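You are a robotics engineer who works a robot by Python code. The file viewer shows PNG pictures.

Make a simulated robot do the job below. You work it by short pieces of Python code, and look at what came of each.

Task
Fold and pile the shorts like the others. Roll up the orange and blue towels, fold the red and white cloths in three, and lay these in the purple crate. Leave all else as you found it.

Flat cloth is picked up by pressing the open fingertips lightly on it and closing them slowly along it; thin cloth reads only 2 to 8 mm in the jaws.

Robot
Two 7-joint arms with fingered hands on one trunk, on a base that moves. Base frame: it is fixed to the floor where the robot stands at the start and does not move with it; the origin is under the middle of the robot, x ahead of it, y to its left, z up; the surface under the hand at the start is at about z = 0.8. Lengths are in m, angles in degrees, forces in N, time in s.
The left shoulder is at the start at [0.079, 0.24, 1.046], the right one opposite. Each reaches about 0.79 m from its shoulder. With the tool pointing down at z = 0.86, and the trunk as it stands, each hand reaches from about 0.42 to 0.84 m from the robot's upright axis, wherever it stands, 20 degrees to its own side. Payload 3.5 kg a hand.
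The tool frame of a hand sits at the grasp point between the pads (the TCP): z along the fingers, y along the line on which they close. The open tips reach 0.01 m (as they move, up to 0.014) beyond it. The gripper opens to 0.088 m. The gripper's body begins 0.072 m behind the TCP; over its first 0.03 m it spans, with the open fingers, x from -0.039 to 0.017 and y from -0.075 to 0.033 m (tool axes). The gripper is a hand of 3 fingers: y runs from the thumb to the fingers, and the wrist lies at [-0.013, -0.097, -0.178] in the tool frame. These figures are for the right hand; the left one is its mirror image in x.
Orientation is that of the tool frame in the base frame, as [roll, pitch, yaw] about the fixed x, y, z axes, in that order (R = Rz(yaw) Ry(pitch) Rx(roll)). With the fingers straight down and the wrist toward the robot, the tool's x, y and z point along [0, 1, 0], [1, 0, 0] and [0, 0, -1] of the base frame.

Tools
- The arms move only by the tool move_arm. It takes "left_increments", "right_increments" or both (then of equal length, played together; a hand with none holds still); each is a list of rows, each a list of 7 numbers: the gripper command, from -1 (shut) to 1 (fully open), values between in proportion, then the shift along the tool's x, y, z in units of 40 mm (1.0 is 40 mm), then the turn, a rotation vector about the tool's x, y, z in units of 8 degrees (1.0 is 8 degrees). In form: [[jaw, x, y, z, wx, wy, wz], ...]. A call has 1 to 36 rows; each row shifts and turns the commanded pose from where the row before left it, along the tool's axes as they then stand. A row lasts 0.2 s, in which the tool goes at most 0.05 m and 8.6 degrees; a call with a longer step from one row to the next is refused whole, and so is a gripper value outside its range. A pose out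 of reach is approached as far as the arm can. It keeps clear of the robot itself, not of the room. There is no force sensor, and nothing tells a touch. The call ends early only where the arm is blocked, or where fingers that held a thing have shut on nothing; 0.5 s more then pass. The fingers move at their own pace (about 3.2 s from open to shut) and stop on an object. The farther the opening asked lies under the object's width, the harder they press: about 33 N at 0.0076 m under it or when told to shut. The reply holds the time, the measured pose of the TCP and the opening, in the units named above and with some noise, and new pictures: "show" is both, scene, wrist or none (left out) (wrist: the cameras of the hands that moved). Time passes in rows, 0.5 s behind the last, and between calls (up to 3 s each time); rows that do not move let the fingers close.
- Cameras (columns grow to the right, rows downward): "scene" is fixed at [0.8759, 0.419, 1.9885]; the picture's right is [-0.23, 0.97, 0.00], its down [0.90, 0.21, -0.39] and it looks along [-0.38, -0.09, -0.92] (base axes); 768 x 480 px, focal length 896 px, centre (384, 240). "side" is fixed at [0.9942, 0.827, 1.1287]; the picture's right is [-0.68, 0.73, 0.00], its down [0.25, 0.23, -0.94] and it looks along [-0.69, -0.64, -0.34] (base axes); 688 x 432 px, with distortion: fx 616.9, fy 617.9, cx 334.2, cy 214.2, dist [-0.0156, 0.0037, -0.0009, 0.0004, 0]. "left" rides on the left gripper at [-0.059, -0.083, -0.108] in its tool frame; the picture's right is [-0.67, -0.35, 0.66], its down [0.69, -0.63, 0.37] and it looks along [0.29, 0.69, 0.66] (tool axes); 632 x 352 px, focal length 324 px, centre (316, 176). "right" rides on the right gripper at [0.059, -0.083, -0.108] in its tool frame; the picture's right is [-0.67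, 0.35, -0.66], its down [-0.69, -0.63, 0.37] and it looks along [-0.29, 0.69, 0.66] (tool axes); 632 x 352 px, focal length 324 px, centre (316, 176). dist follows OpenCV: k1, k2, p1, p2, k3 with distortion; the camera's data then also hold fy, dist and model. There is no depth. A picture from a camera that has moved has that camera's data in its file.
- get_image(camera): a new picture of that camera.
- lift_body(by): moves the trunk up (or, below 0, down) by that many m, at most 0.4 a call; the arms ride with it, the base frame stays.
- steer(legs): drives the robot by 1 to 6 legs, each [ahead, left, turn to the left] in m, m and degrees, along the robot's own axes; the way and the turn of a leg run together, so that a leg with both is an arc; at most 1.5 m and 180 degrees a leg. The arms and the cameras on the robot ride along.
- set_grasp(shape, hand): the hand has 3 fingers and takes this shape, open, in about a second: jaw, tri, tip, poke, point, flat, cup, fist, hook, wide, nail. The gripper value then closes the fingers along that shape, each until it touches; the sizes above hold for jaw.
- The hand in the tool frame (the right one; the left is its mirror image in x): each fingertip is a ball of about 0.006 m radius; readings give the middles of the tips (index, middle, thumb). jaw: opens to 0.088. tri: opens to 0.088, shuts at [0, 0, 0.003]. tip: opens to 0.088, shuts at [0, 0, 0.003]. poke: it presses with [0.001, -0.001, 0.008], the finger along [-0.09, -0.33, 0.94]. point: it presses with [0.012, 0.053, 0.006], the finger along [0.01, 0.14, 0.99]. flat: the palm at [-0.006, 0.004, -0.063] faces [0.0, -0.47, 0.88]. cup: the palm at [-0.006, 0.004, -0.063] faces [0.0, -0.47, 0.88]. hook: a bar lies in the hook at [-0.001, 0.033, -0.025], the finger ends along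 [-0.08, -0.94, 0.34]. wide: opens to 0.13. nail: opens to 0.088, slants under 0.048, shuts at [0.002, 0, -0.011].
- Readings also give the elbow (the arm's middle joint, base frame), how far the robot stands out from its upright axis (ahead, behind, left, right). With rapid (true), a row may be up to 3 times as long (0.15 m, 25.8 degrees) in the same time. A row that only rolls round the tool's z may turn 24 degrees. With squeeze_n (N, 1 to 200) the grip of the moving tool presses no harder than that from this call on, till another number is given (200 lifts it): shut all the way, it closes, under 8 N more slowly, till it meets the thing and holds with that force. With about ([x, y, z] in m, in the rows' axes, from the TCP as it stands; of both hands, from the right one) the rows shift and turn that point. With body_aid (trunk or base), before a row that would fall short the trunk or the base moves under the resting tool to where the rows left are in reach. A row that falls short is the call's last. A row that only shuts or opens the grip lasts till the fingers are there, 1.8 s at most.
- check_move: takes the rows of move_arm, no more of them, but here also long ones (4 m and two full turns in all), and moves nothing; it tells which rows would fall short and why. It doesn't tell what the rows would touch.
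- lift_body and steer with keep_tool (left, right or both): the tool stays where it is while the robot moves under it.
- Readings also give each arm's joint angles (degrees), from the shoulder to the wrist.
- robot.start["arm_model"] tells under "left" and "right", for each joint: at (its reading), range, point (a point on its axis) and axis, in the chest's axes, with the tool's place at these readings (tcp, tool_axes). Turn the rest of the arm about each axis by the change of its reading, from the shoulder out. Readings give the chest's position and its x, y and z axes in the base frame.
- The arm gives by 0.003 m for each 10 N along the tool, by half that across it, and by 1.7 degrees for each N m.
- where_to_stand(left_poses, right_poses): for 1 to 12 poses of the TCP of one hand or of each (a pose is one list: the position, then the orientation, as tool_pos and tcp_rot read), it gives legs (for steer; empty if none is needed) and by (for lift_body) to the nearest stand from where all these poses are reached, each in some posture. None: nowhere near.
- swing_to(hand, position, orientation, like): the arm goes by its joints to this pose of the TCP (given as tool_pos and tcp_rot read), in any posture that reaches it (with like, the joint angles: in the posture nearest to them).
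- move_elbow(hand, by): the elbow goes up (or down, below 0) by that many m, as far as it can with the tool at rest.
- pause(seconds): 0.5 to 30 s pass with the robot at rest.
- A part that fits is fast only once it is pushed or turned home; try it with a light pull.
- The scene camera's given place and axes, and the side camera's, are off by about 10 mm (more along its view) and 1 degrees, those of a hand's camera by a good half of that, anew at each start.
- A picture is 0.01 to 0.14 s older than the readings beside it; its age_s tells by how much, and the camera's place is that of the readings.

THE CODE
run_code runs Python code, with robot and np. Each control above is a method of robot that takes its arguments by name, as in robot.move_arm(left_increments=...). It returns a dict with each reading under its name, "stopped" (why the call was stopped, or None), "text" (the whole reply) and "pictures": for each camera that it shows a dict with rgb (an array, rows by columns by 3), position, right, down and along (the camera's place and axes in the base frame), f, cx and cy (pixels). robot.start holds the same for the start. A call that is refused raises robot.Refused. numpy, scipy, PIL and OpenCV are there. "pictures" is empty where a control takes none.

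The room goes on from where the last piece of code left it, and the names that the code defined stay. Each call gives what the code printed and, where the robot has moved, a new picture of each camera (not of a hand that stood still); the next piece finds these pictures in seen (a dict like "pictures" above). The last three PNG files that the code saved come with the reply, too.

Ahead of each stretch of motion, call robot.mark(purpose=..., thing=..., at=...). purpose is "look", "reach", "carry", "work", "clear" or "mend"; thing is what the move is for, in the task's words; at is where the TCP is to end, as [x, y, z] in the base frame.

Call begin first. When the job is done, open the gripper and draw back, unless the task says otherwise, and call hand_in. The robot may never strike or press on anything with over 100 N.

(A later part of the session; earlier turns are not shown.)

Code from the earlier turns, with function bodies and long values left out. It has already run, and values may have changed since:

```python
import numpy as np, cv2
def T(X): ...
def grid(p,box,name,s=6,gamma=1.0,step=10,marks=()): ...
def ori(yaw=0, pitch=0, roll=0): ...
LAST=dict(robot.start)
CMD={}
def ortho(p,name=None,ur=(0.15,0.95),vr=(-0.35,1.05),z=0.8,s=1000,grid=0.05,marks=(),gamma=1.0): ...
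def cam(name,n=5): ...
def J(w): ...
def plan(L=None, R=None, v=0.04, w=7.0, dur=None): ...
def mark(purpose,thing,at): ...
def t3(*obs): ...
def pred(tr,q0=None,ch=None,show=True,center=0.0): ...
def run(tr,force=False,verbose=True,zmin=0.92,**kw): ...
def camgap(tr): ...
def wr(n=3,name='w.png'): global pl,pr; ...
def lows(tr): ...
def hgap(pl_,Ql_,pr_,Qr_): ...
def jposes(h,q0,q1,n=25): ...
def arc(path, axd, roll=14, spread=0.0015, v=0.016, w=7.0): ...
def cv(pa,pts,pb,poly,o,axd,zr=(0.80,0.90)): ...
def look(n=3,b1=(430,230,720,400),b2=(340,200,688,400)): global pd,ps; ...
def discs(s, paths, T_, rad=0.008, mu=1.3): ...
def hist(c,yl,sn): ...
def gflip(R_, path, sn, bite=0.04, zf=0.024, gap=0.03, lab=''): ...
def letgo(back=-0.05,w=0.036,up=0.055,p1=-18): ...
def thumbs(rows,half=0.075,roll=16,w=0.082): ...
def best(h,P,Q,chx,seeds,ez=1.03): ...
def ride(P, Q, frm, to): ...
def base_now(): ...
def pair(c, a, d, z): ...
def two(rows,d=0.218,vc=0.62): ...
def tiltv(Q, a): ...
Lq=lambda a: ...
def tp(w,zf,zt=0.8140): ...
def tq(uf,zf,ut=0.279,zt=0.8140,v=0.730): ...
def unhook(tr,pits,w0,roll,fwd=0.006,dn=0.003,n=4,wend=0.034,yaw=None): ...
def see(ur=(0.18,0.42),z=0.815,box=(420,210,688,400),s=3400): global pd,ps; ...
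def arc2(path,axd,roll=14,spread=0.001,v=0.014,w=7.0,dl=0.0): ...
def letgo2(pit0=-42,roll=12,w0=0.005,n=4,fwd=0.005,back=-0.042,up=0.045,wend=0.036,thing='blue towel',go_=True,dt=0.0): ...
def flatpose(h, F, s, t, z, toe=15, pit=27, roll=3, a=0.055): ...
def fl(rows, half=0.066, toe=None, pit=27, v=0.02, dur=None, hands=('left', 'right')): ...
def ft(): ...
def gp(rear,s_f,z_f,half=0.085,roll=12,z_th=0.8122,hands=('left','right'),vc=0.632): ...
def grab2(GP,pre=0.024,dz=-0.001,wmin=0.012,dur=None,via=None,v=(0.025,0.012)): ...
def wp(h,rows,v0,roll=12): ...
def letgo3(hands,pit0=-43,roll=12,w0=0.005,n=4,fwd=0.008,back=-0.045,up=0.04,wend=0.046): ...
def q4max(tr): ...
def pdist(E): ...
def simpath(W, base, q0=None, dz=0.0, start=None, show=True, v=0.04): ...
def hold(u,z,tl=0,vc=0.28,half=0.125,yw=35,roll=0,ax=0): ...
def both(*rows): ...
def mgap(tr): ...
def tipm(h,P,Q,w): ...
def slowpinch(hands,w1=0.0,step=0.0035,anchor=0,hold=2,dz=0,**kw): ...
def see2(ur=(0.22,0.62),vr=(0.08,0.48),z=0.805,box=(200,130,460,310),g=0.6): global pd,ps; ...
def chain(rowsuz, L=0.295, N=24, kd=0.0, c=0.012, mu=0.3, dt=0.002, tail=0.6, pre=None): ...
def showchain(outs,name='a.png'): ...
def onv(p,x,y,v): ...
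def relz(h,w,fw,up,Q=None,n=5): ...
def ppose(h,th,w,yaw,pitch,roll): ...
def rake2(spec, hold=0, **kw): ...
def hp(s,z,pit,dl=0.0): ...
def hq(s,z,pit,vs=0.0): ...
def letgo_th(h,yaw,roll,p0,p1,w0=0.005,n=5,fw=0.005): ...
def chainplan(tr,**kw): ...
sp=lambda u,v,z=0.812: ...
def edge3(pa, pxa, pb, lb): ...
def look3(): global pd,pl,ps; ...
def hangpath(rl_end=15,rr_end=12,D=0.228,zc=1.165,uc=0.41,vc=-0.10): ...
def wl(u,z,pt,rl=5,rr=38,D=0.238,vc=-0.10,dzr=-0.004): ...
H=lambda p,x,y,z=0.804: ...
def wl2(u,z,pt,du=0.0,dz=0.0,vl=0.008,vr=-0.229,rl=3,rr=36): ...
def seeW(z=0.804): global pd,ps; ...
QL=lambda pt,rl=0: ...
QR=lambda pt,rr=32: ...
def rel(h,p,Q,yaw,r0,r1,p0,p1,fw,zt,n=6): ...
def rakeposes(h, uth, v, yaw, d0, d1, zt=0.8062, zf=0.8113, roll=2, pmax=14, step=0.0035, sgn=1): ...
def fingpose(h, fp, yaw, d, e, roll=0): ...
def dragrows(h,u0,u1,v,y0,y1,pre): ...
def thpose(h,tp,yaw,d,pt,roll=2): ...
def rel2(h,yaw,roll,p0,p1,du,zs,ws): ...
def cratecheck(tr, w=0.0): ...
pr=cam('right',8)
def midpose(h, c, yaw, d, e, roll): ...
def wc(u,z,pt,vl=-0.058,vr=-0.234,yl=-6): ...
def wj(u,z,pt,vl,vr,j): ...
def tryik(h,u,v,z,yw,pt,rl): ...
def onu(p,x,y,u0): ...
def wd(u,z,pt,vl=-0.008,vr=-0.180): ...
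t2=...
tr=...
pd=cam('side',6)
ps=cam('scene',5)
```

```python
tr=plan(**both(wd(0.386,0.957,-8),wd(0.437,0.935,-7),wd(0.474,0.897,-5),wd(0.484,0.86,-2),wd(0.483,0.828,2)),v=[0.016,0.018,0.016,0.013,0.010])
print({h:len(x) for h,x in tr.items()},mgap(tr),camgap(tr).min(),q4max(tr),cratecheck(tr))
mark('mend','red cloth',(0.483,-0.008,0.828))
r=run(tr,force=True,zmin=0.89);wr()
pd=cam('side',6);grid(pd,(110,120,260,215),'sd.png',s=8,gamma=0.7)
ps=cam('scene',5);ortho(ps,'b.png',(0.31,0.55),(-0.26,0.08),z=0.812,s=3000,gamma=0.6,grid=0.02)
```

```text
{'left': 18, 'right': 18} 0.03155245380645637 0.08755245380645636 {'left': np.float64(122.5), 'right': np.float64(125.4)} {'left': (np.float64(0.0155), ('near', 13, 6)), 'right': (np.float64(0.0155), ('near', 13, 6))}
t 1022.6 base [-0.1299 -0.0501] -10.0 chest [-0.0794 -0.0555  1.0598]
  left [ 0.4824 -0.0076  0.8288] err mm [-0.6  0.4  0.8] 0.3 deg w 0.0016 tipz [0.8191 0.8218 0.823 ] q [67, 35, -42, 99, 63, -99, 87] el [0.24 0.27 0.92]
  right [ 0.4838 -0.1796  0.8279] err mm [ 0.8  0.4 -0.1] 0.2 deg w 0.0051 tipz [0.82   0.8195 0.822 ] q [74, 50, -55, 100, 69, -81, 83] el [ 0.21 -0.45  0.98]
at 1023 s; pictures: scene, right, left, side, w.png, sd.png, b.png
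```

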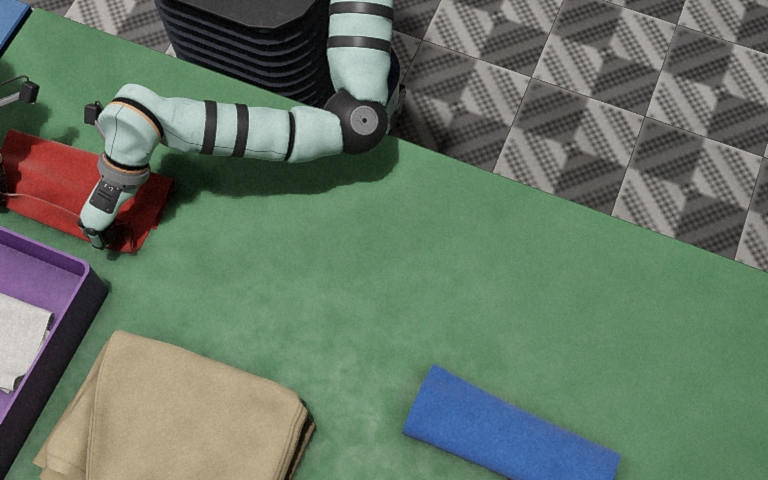

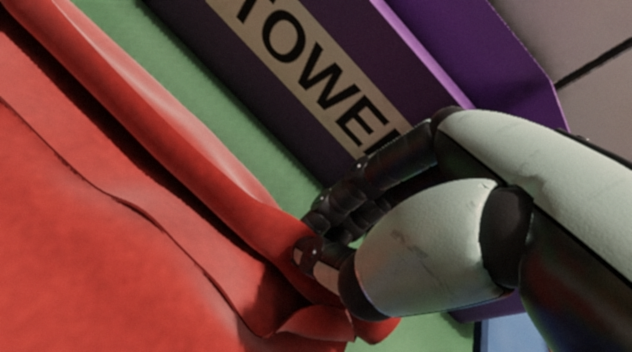

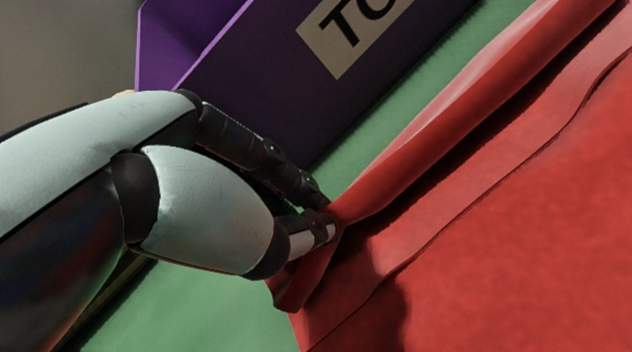

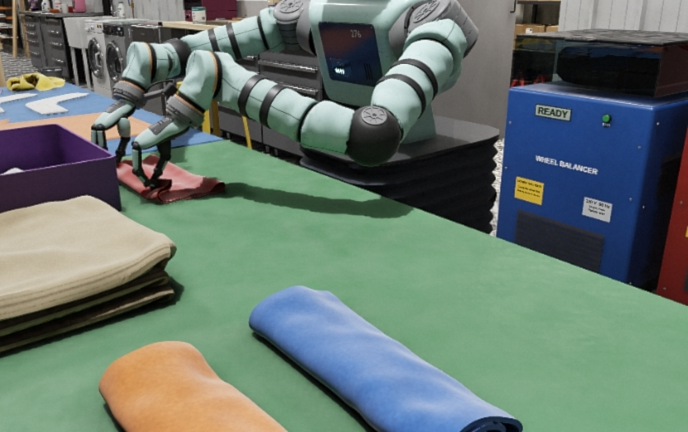

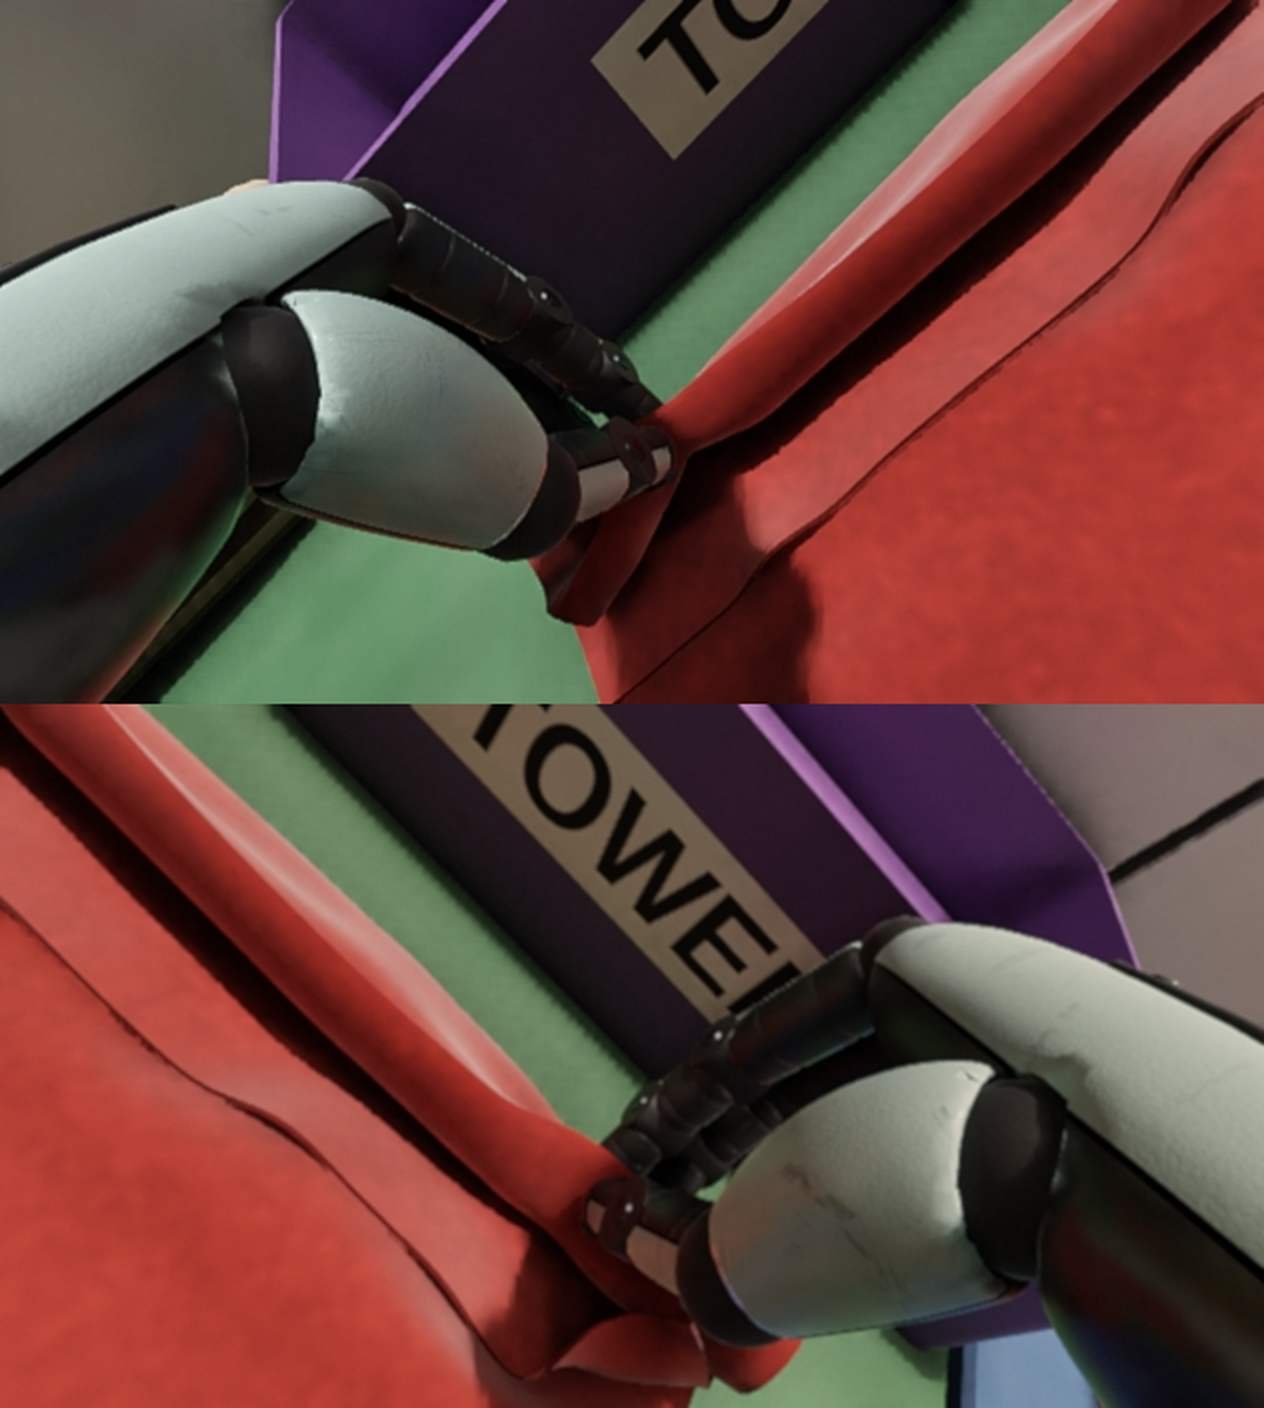

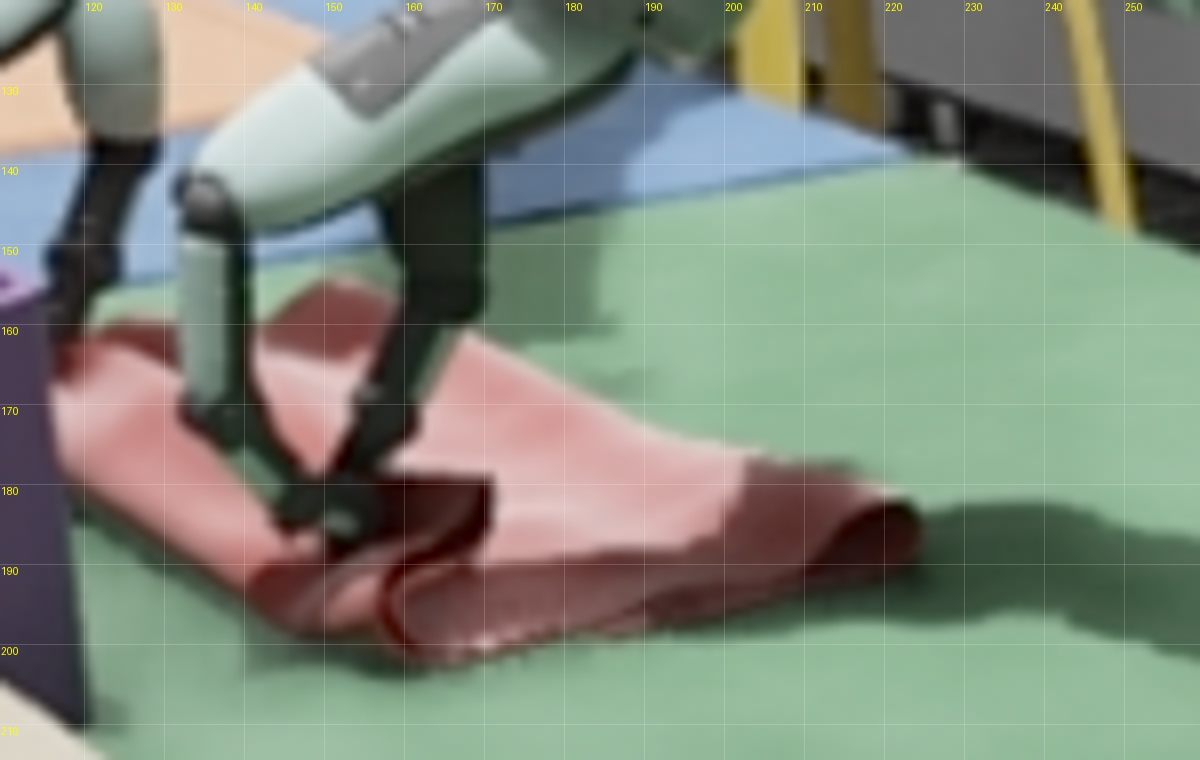

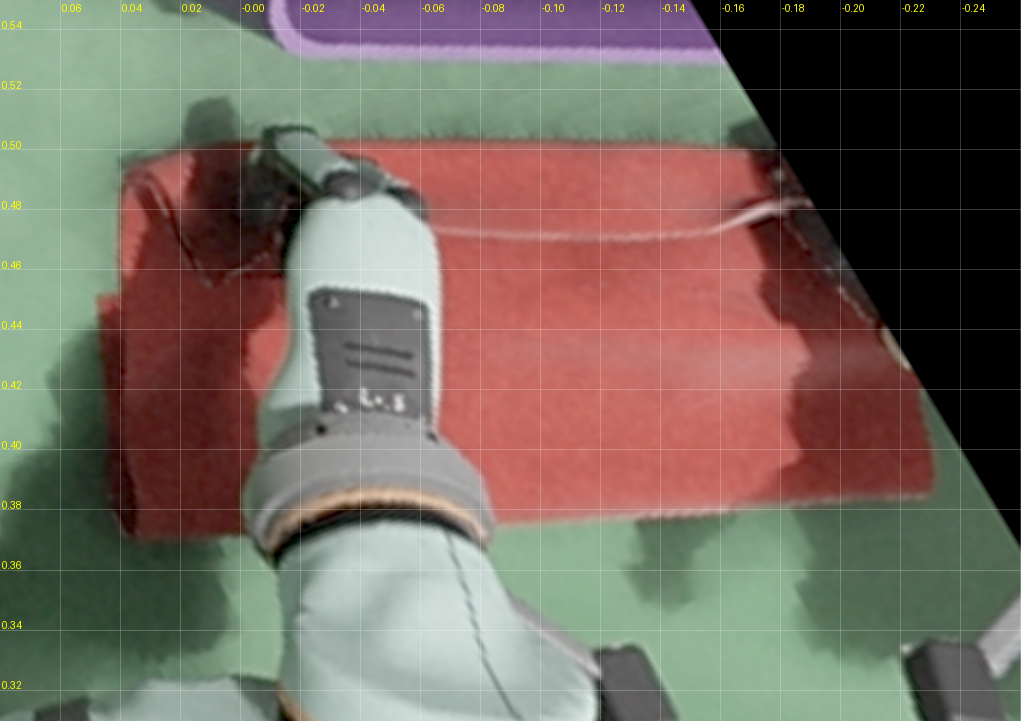

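```python
def wd2(u,z,pt,du=0,dz=0): return ((u,-0.008,z),ori(-6,pt,-6),None),((u+du,-0.180,z+dz),ori(6,pt,6),None)
tr=plan(**both(wd2(0.455,0.885,-3),wd2(0.39,0.94,-7,0,-0.003),wd2(0.343,0.952,-8,0,-0.004),wd2(0.383,0.936,-8,-0.003,-0.005),wd2(0.421,0.912,-7,-0.004,-0.005),wd2(0.453,0.881,-5,-0.005,-0.003),wd2(0.476,0.846,-2,-0.004),wd2(0.481,0.828,2,-0.002)),v=[0.018,0.02,0.016,0.014,0.016,0.016,0.014,0.010])
print({h:len(x) for h,x in tr.items()},mgap(tr),camgap(tr).min(),q4max(tr),cratecheck(tr))
mark('mend','red cloth',(0.481,-0.008,0.828))
r=run(tr,force=True,zmin=0.89);wr()
pd=cam('side',6);grid(pd,(110,120,260,215),'sd.png',s=8,gamma=0.7)
ps=cam('scene',5);ortho(ps,'b.png',(0.31,0.55),(-0.26,0.08),z=0.812,s=3000,gamma=0.6,grid=0.02)
```

```text
{'left': 26, 'right': 26} 0.031644191838378175 0.08764419183837817 {'left': np.float64(122.8), 'right': np.float64(125.9)} {'left': (np.float64(0.0203), ('near', 0, 6)), 'right': (np.float64(0.0203), ('near', 0, 6))}
t 1028.2 base [-0.1299 -0.0501] -10.0 chest [-0.0792 -0.0555  1.0592]
  left [ 0.4804 -0.0083  0.8288] err mm [-0.6 -0.3  0.8] 0.3 deg w 0.0016 tipz [0.8191 0.8218 0.823 ] q [66, 33, -40, 100, 63, -101, 87] el [0.23 0.27 0.91]
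  right [ 0.4793 -0.1792  0.8278] err mm [ 0.3  0.8 -0.2] 0.2 deg w 0.0051 tipz [0.8199 0.8194 0.8219] q [74, 50, -55, 102, 69, -82, 84] el [ 0.21 -0.46  0.98]
at 1028 s; pictures: scene, right, side, w.png, sd.png, b.png
```

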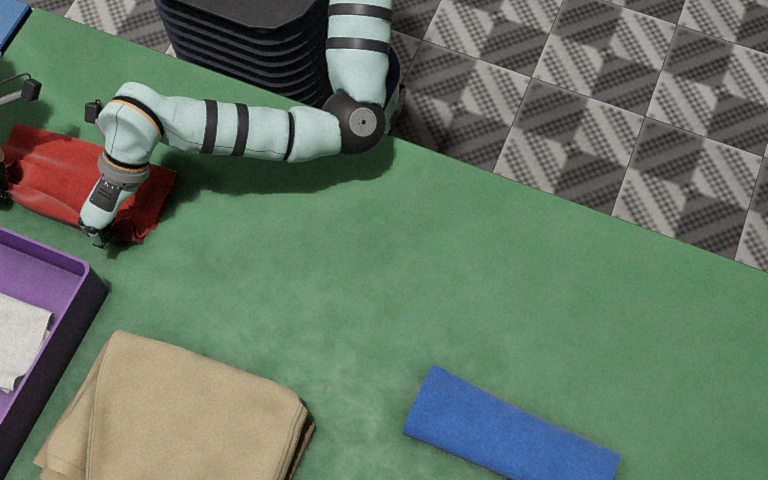

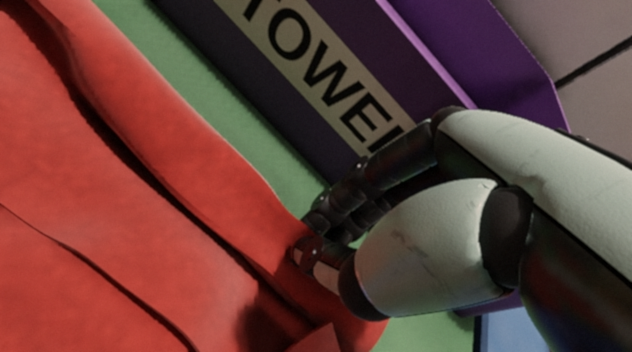

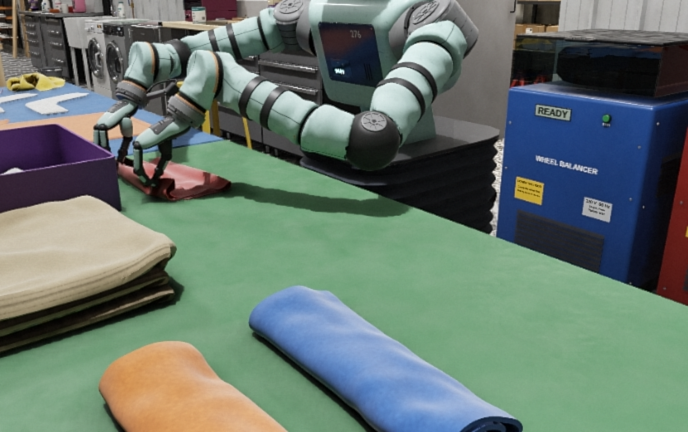

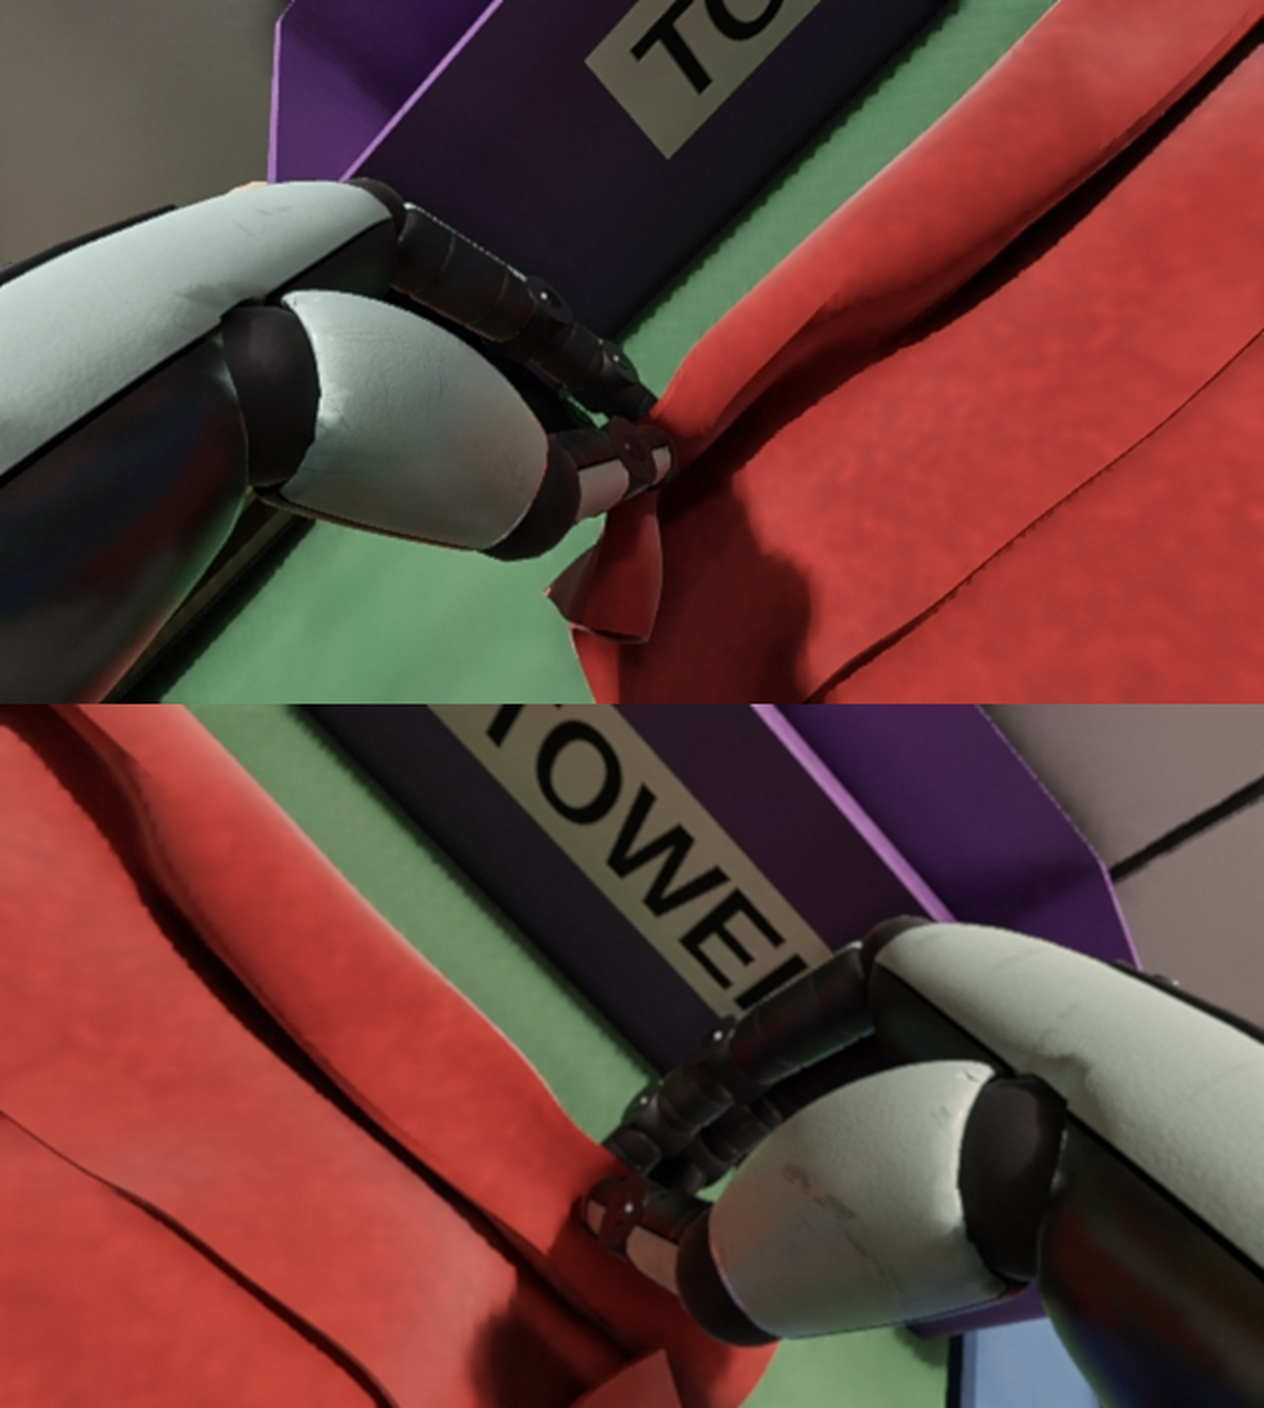

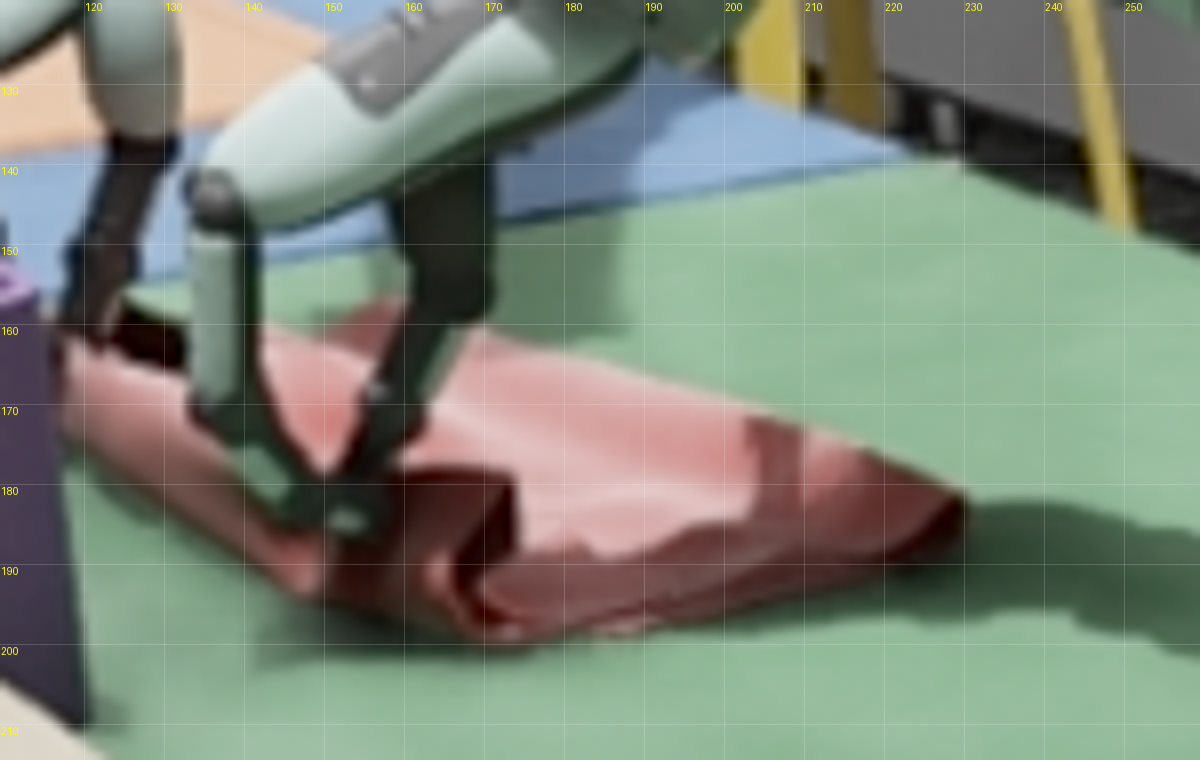

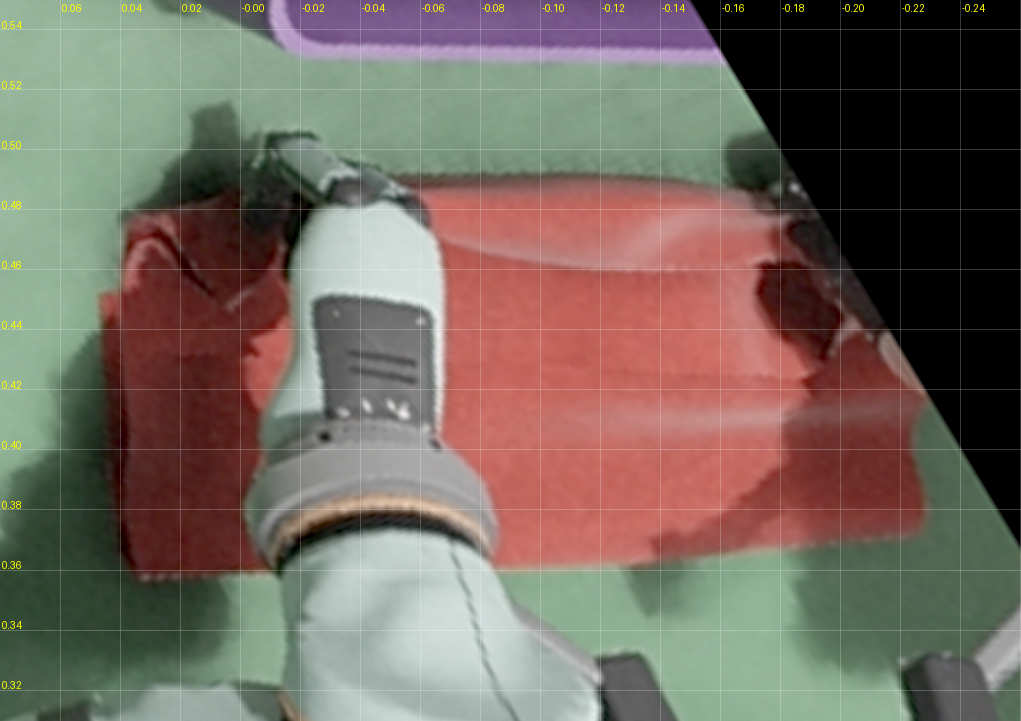

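```python
G={'left':(0.368,-0.006,-3,-7,4),'right':(0.3765,-0.182,6,-7,4)}
st={h:midpose(h,(u,v,0.8097),yw,0.040,e,rl) for h,(u,v,yw,e,rl) in G.items()}
a,b=T(st['left'][0]),T(st['right'][0]);j=J(0.030)
L=[((0.480,-0.008,0.831),ori(-6,5,-6),j),((0.474,-0.008,0.862),None,j),((0.42,-0.008,0.878),ori(-4,6,-5),j),(a+np.array([0.002,0,0.028]),st['left'][1],st['left'][2]),(a,st['left'][1],st['left'][2])]
R=[((0.478,-0.180,0.831),ori(6,5,6),j),((0.474,-0.180,0.862),None,j),((0.424,-0.180,0.878),ori(6,6,5),j),(b+np.array([0.002,0,0.028]),st['right'][1],st['right'][2]),(b,st['right'][1],st['right'][2])]
tr=plan(L=L,R=R,v=[0.0009,0.011,0.022,0.02,0.010])
print(len(tr['left']),round(mgap(tr),3),camgap(tr).min().round(3),lows(tr),cratecheck(tr),q4max(tr));q=pred(tr)
mark('reach','red cloth',tuple(a))
r=run(tr,force=True,zmin=0.87,squeeze_n=25);wr()
pd=cam('side',6);grid(pd,(110,120,260,215),'sd.png',s=8,gamma=0.7)
```

```text
17 0.025 0.081 {'left': np.float64(0.8021), 'right': np.float64(0.8021)} {'left': (np.float64(0.0119), ('near', 0, 6)), 'right': (np.float64(0.0139), ('near', 0, 6))} {'left': np.float64(126.9), 'right': np.float64(129.0)}
 pred left q [56, 36, -48, 126, 57, -120, 112] el end [0.2  0.29 0.88] min z 0.88 v 0.26..0.29 err 0.0003
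 pred right q [65, 57, -58, 128, 56, -93, 105] el end [ 0.18 -0.49  0.96] min z 0.96 v -0.49..-0.46 err 0.0003
t 1031.8 base [-0.1299 -0.0501] -10.0 chest [-0.0803 -0.0555  1.0592]
  left [ 0.3663 -0.0082  0.8132] err mm [-1.5 -0.4  1.1] 0.2 deg w 0.0282 tipz [0.8063 0.805  0.8025] q [56, 36, -48, 126, 57, -121, 113] el [0.2  0.29 0.88]
  right [ 0.376  -0.18    0.8127] err mm [-0.2  0.2  0.6] 0.3 deg w 0.0288 tipz [0.806  0.8063 0.8015] q [64, 57, -57, 128, 57, -94, 105] el [ 0.17 -0.49  0.96]
at 1032 s; pictures: scene, right, left, side, w.png, sd.png
```

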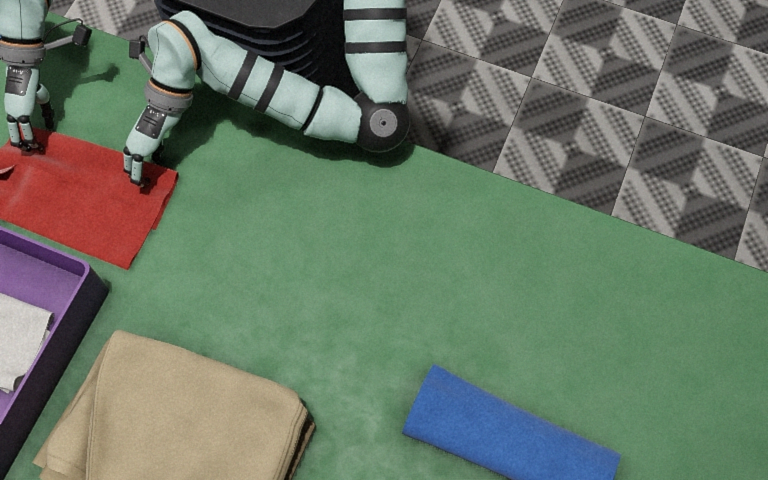

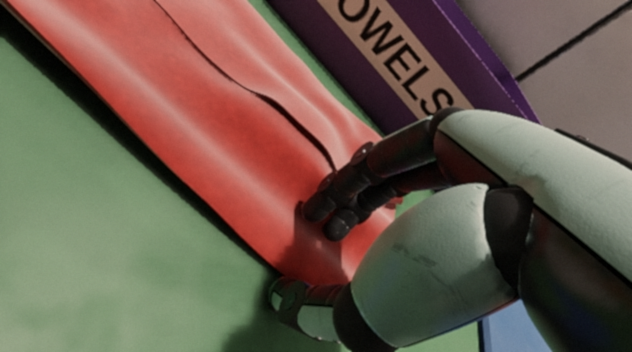

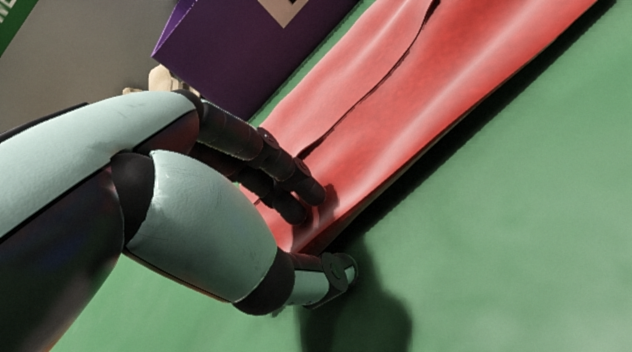

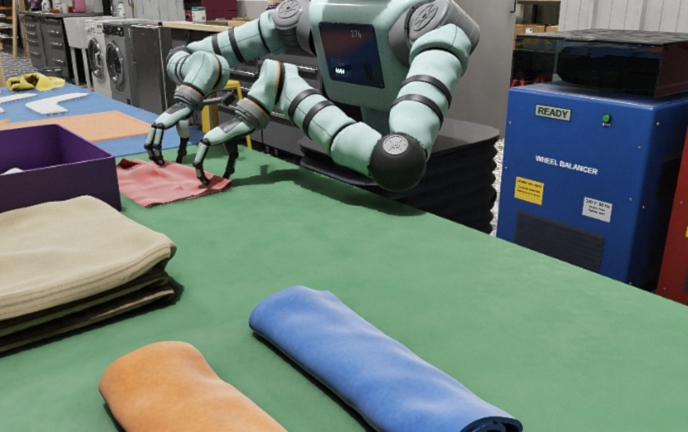

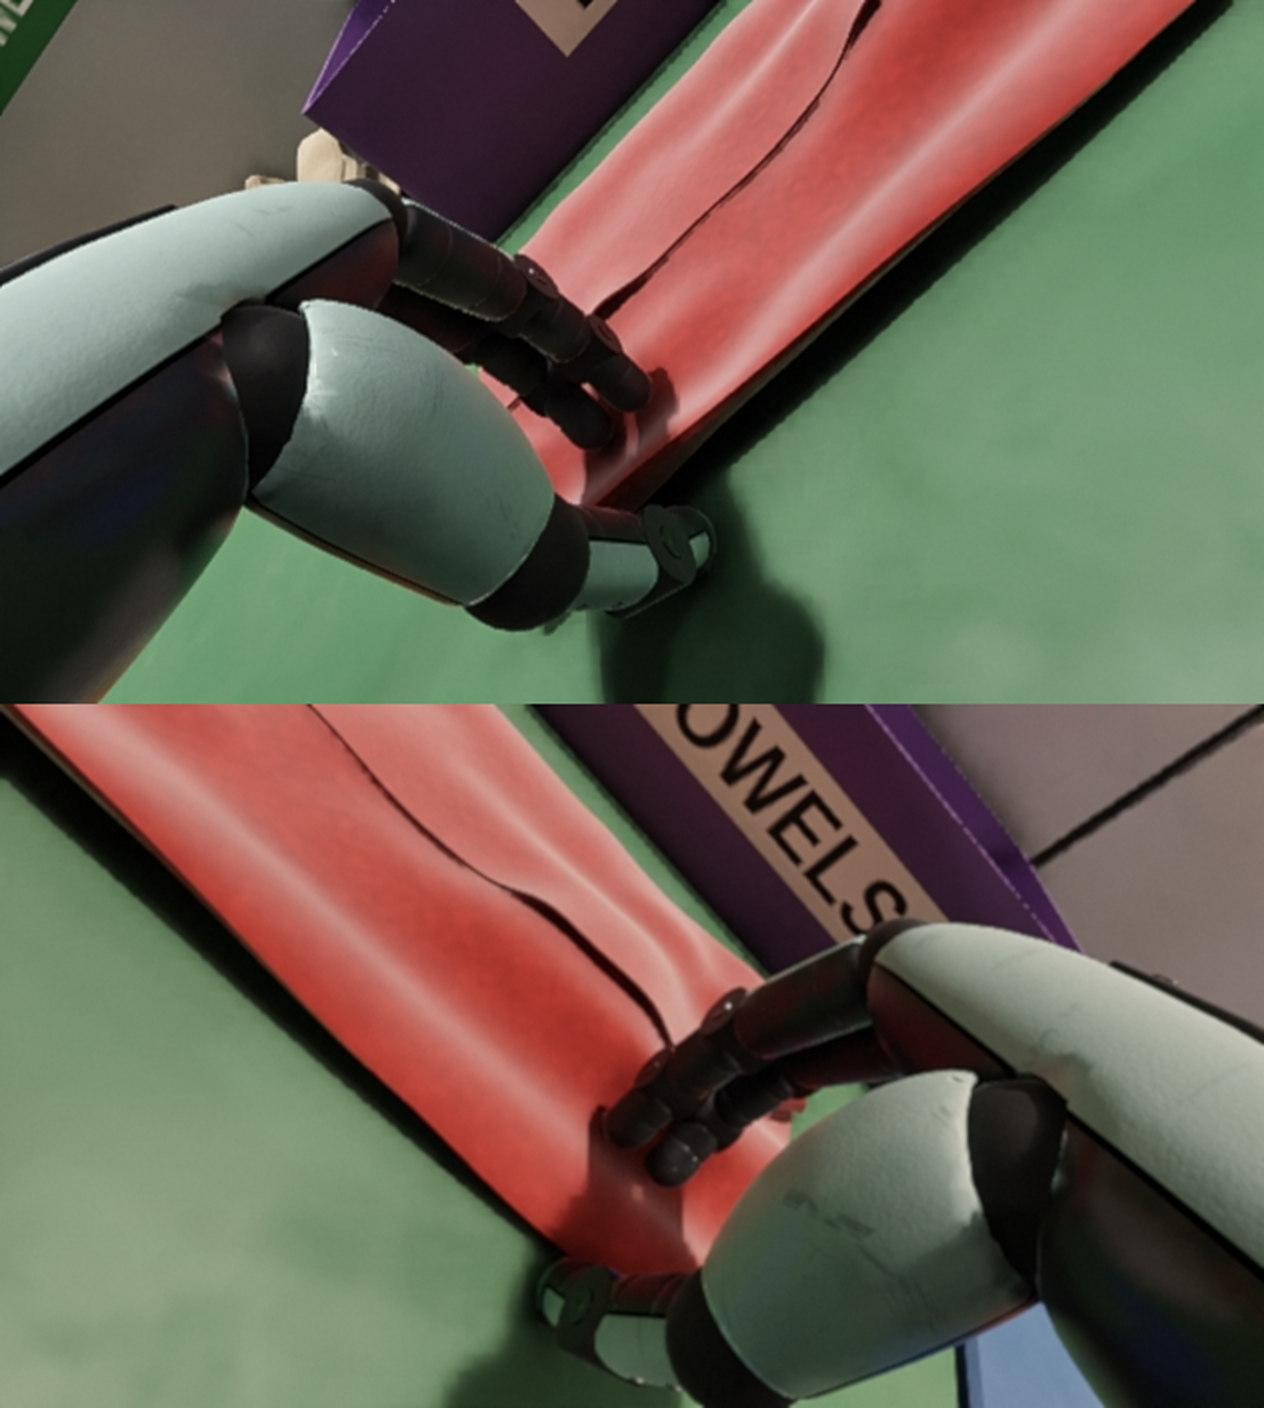

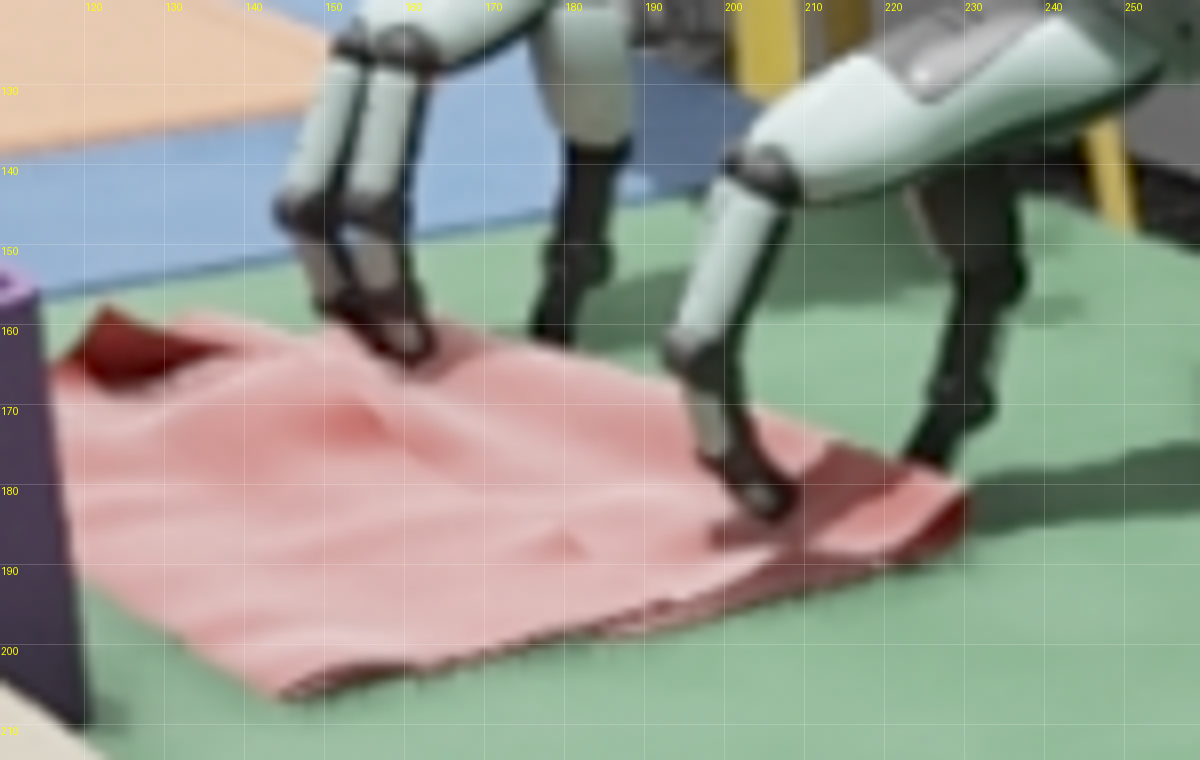

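```python
ps=cam('scene',8);grid(ps,(0,120,70,215),'a.png',s=10,gamma=0.6,step=10)
grid(pd,(110,150,150,175),'sd.png',s=24,gamma=0.6,step=5)
print(t3((ps,14,170),(pd,123,158)),t3((ps,9,168),(pd,123,158)))
```

```text
[ 0.4594 -0.1779  0.8337] [[-4.6, 4.7], [4.9, -0.9]]
[ 0.4572 -0.1876  0.8311] [[-4.0, 4.0], [4.2, -0.8]]
[ 0.4594 -0.1779  0.8337] [ 0.4572 -0.1876  0.8311]
at 1032 s; pictures: a.png, sd.png
```

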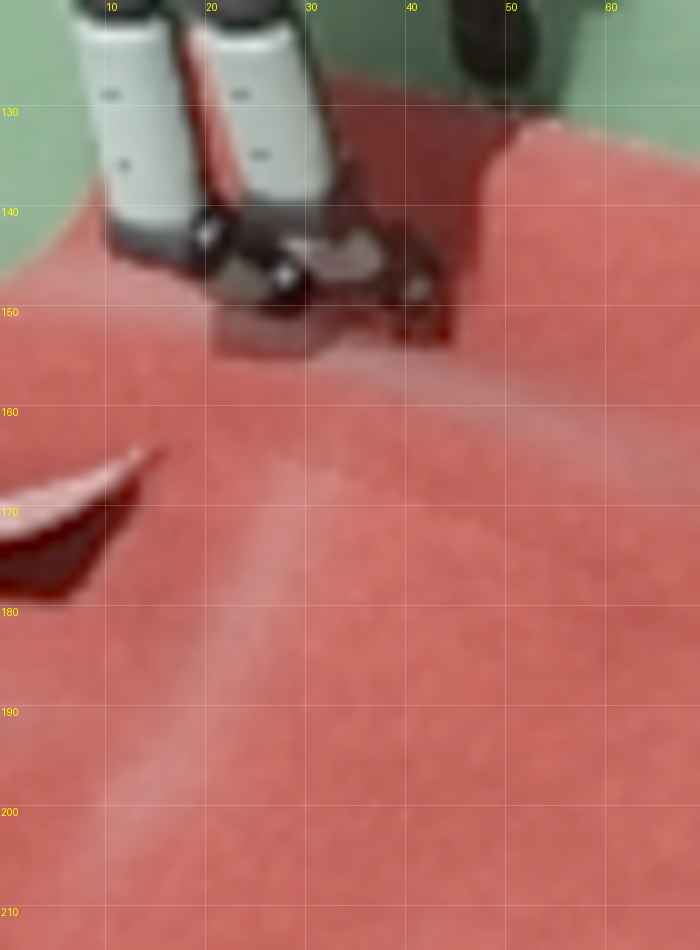

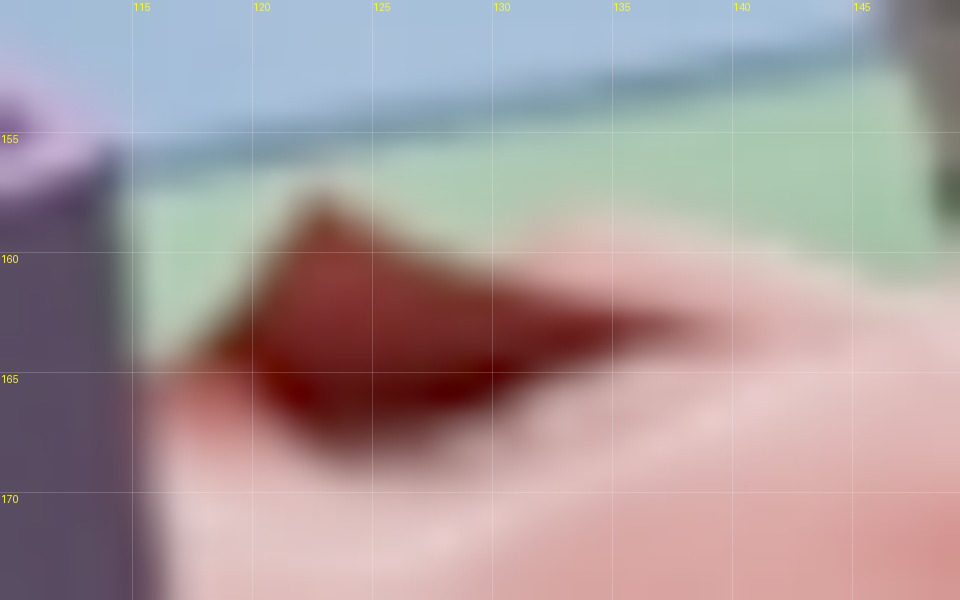

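```python
tr={}
for h,(u,v,yw,e0,rl) in G.items():
    x=[];k0=0.3 if h=='left' else 0.15
    for d,e in ((0.036,-7),(0.032,-7.5),(0.028,-8),(0.024,-8),(0.020,-8),(0.0165,-8)):
        ut=u-0.02+k0*(0.040-d)
        x.append(midpose(h,(ut+d/2,v,0.8068+d/2*np.sin(np.radians(-e))),yw,d,e,rl))
    p,Q,j=x[-1];x+=[(p,Q,-1)]*3;tr[h]=x
print(round(mgap(tr),3),camgap(tr).min().round(3),lows(tr))
mark('reach','red cloth',tuple(T(tr['left'][-1][0])))
r=run(tr,force=True,zmin=0.865,squeeze_n=25);wr()
print(LAST['left_width'],LAST['right_width'])
if min(LAST['left_width'],LAST['right_width'])>0.002:
    a,b=T(CMD['left'][0]),T(CMD['right'][0])
    L=[(a+np.array([0.002,0,0.03]),ori(-4,6,-4),None),((0.385,-0.007,0.94),ori(-5,3,-5),None),((0.42,-0.006,1.095),ori(-6,4,-6),None)]
    R=[(b+np.array([0.002,0,0.03]),ori(6,6,4),None),((0.388,-0.181,0.94),ori(6,3,5),None),((0.42,-0.181,1.095),ori(6,4,6),None)]
    tr=plan(L=L,R=R,v=[0.010,0.02,0.024])
    mark('carry','red cloth',(0.42,-0.006,1.095))
    r=run(tr,force=True,zmin=0.865);wr()
    pd=cam('side',6);grid(pd,(100,0,240,200),'sd.png',s=6,gamma=0.7)
    ps=cam('scene',5);grid(ps,(0,50,190,230),'sc.png',s=5,gamma=0.7,step=20)
```

```text
0.025 0.081 {'left': np.float64(0.8), 'right': np.float64(0.8)}
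t 1034.4 base [-0.1298 -0.0501] -10.0 chest [-0.0809 -0.0554  1.0595]
  left [ 0.3618 -0.0078  0.8113] err mm [-1.1 -0.   1. ] 0.3 deg w 0.0 tipz [0.8033 0.804  0.8039] q [55, 36, -50, 128, 52, -120, 113] el [0.19 0.29 0.87]
  right [ 0.3682 -0.1796  0.8121] err mm [0.3 0.6 1.8] 0.5 deg w 0.0 tipz [0.8041 0.8024 0.8032] q [62, 57, -58, 131, 51, -95, 107] el [ 0.17 -0.5   0.95]
0.0 0.0
at 1035 s; pictures: scene, right, left, side, w.png
```

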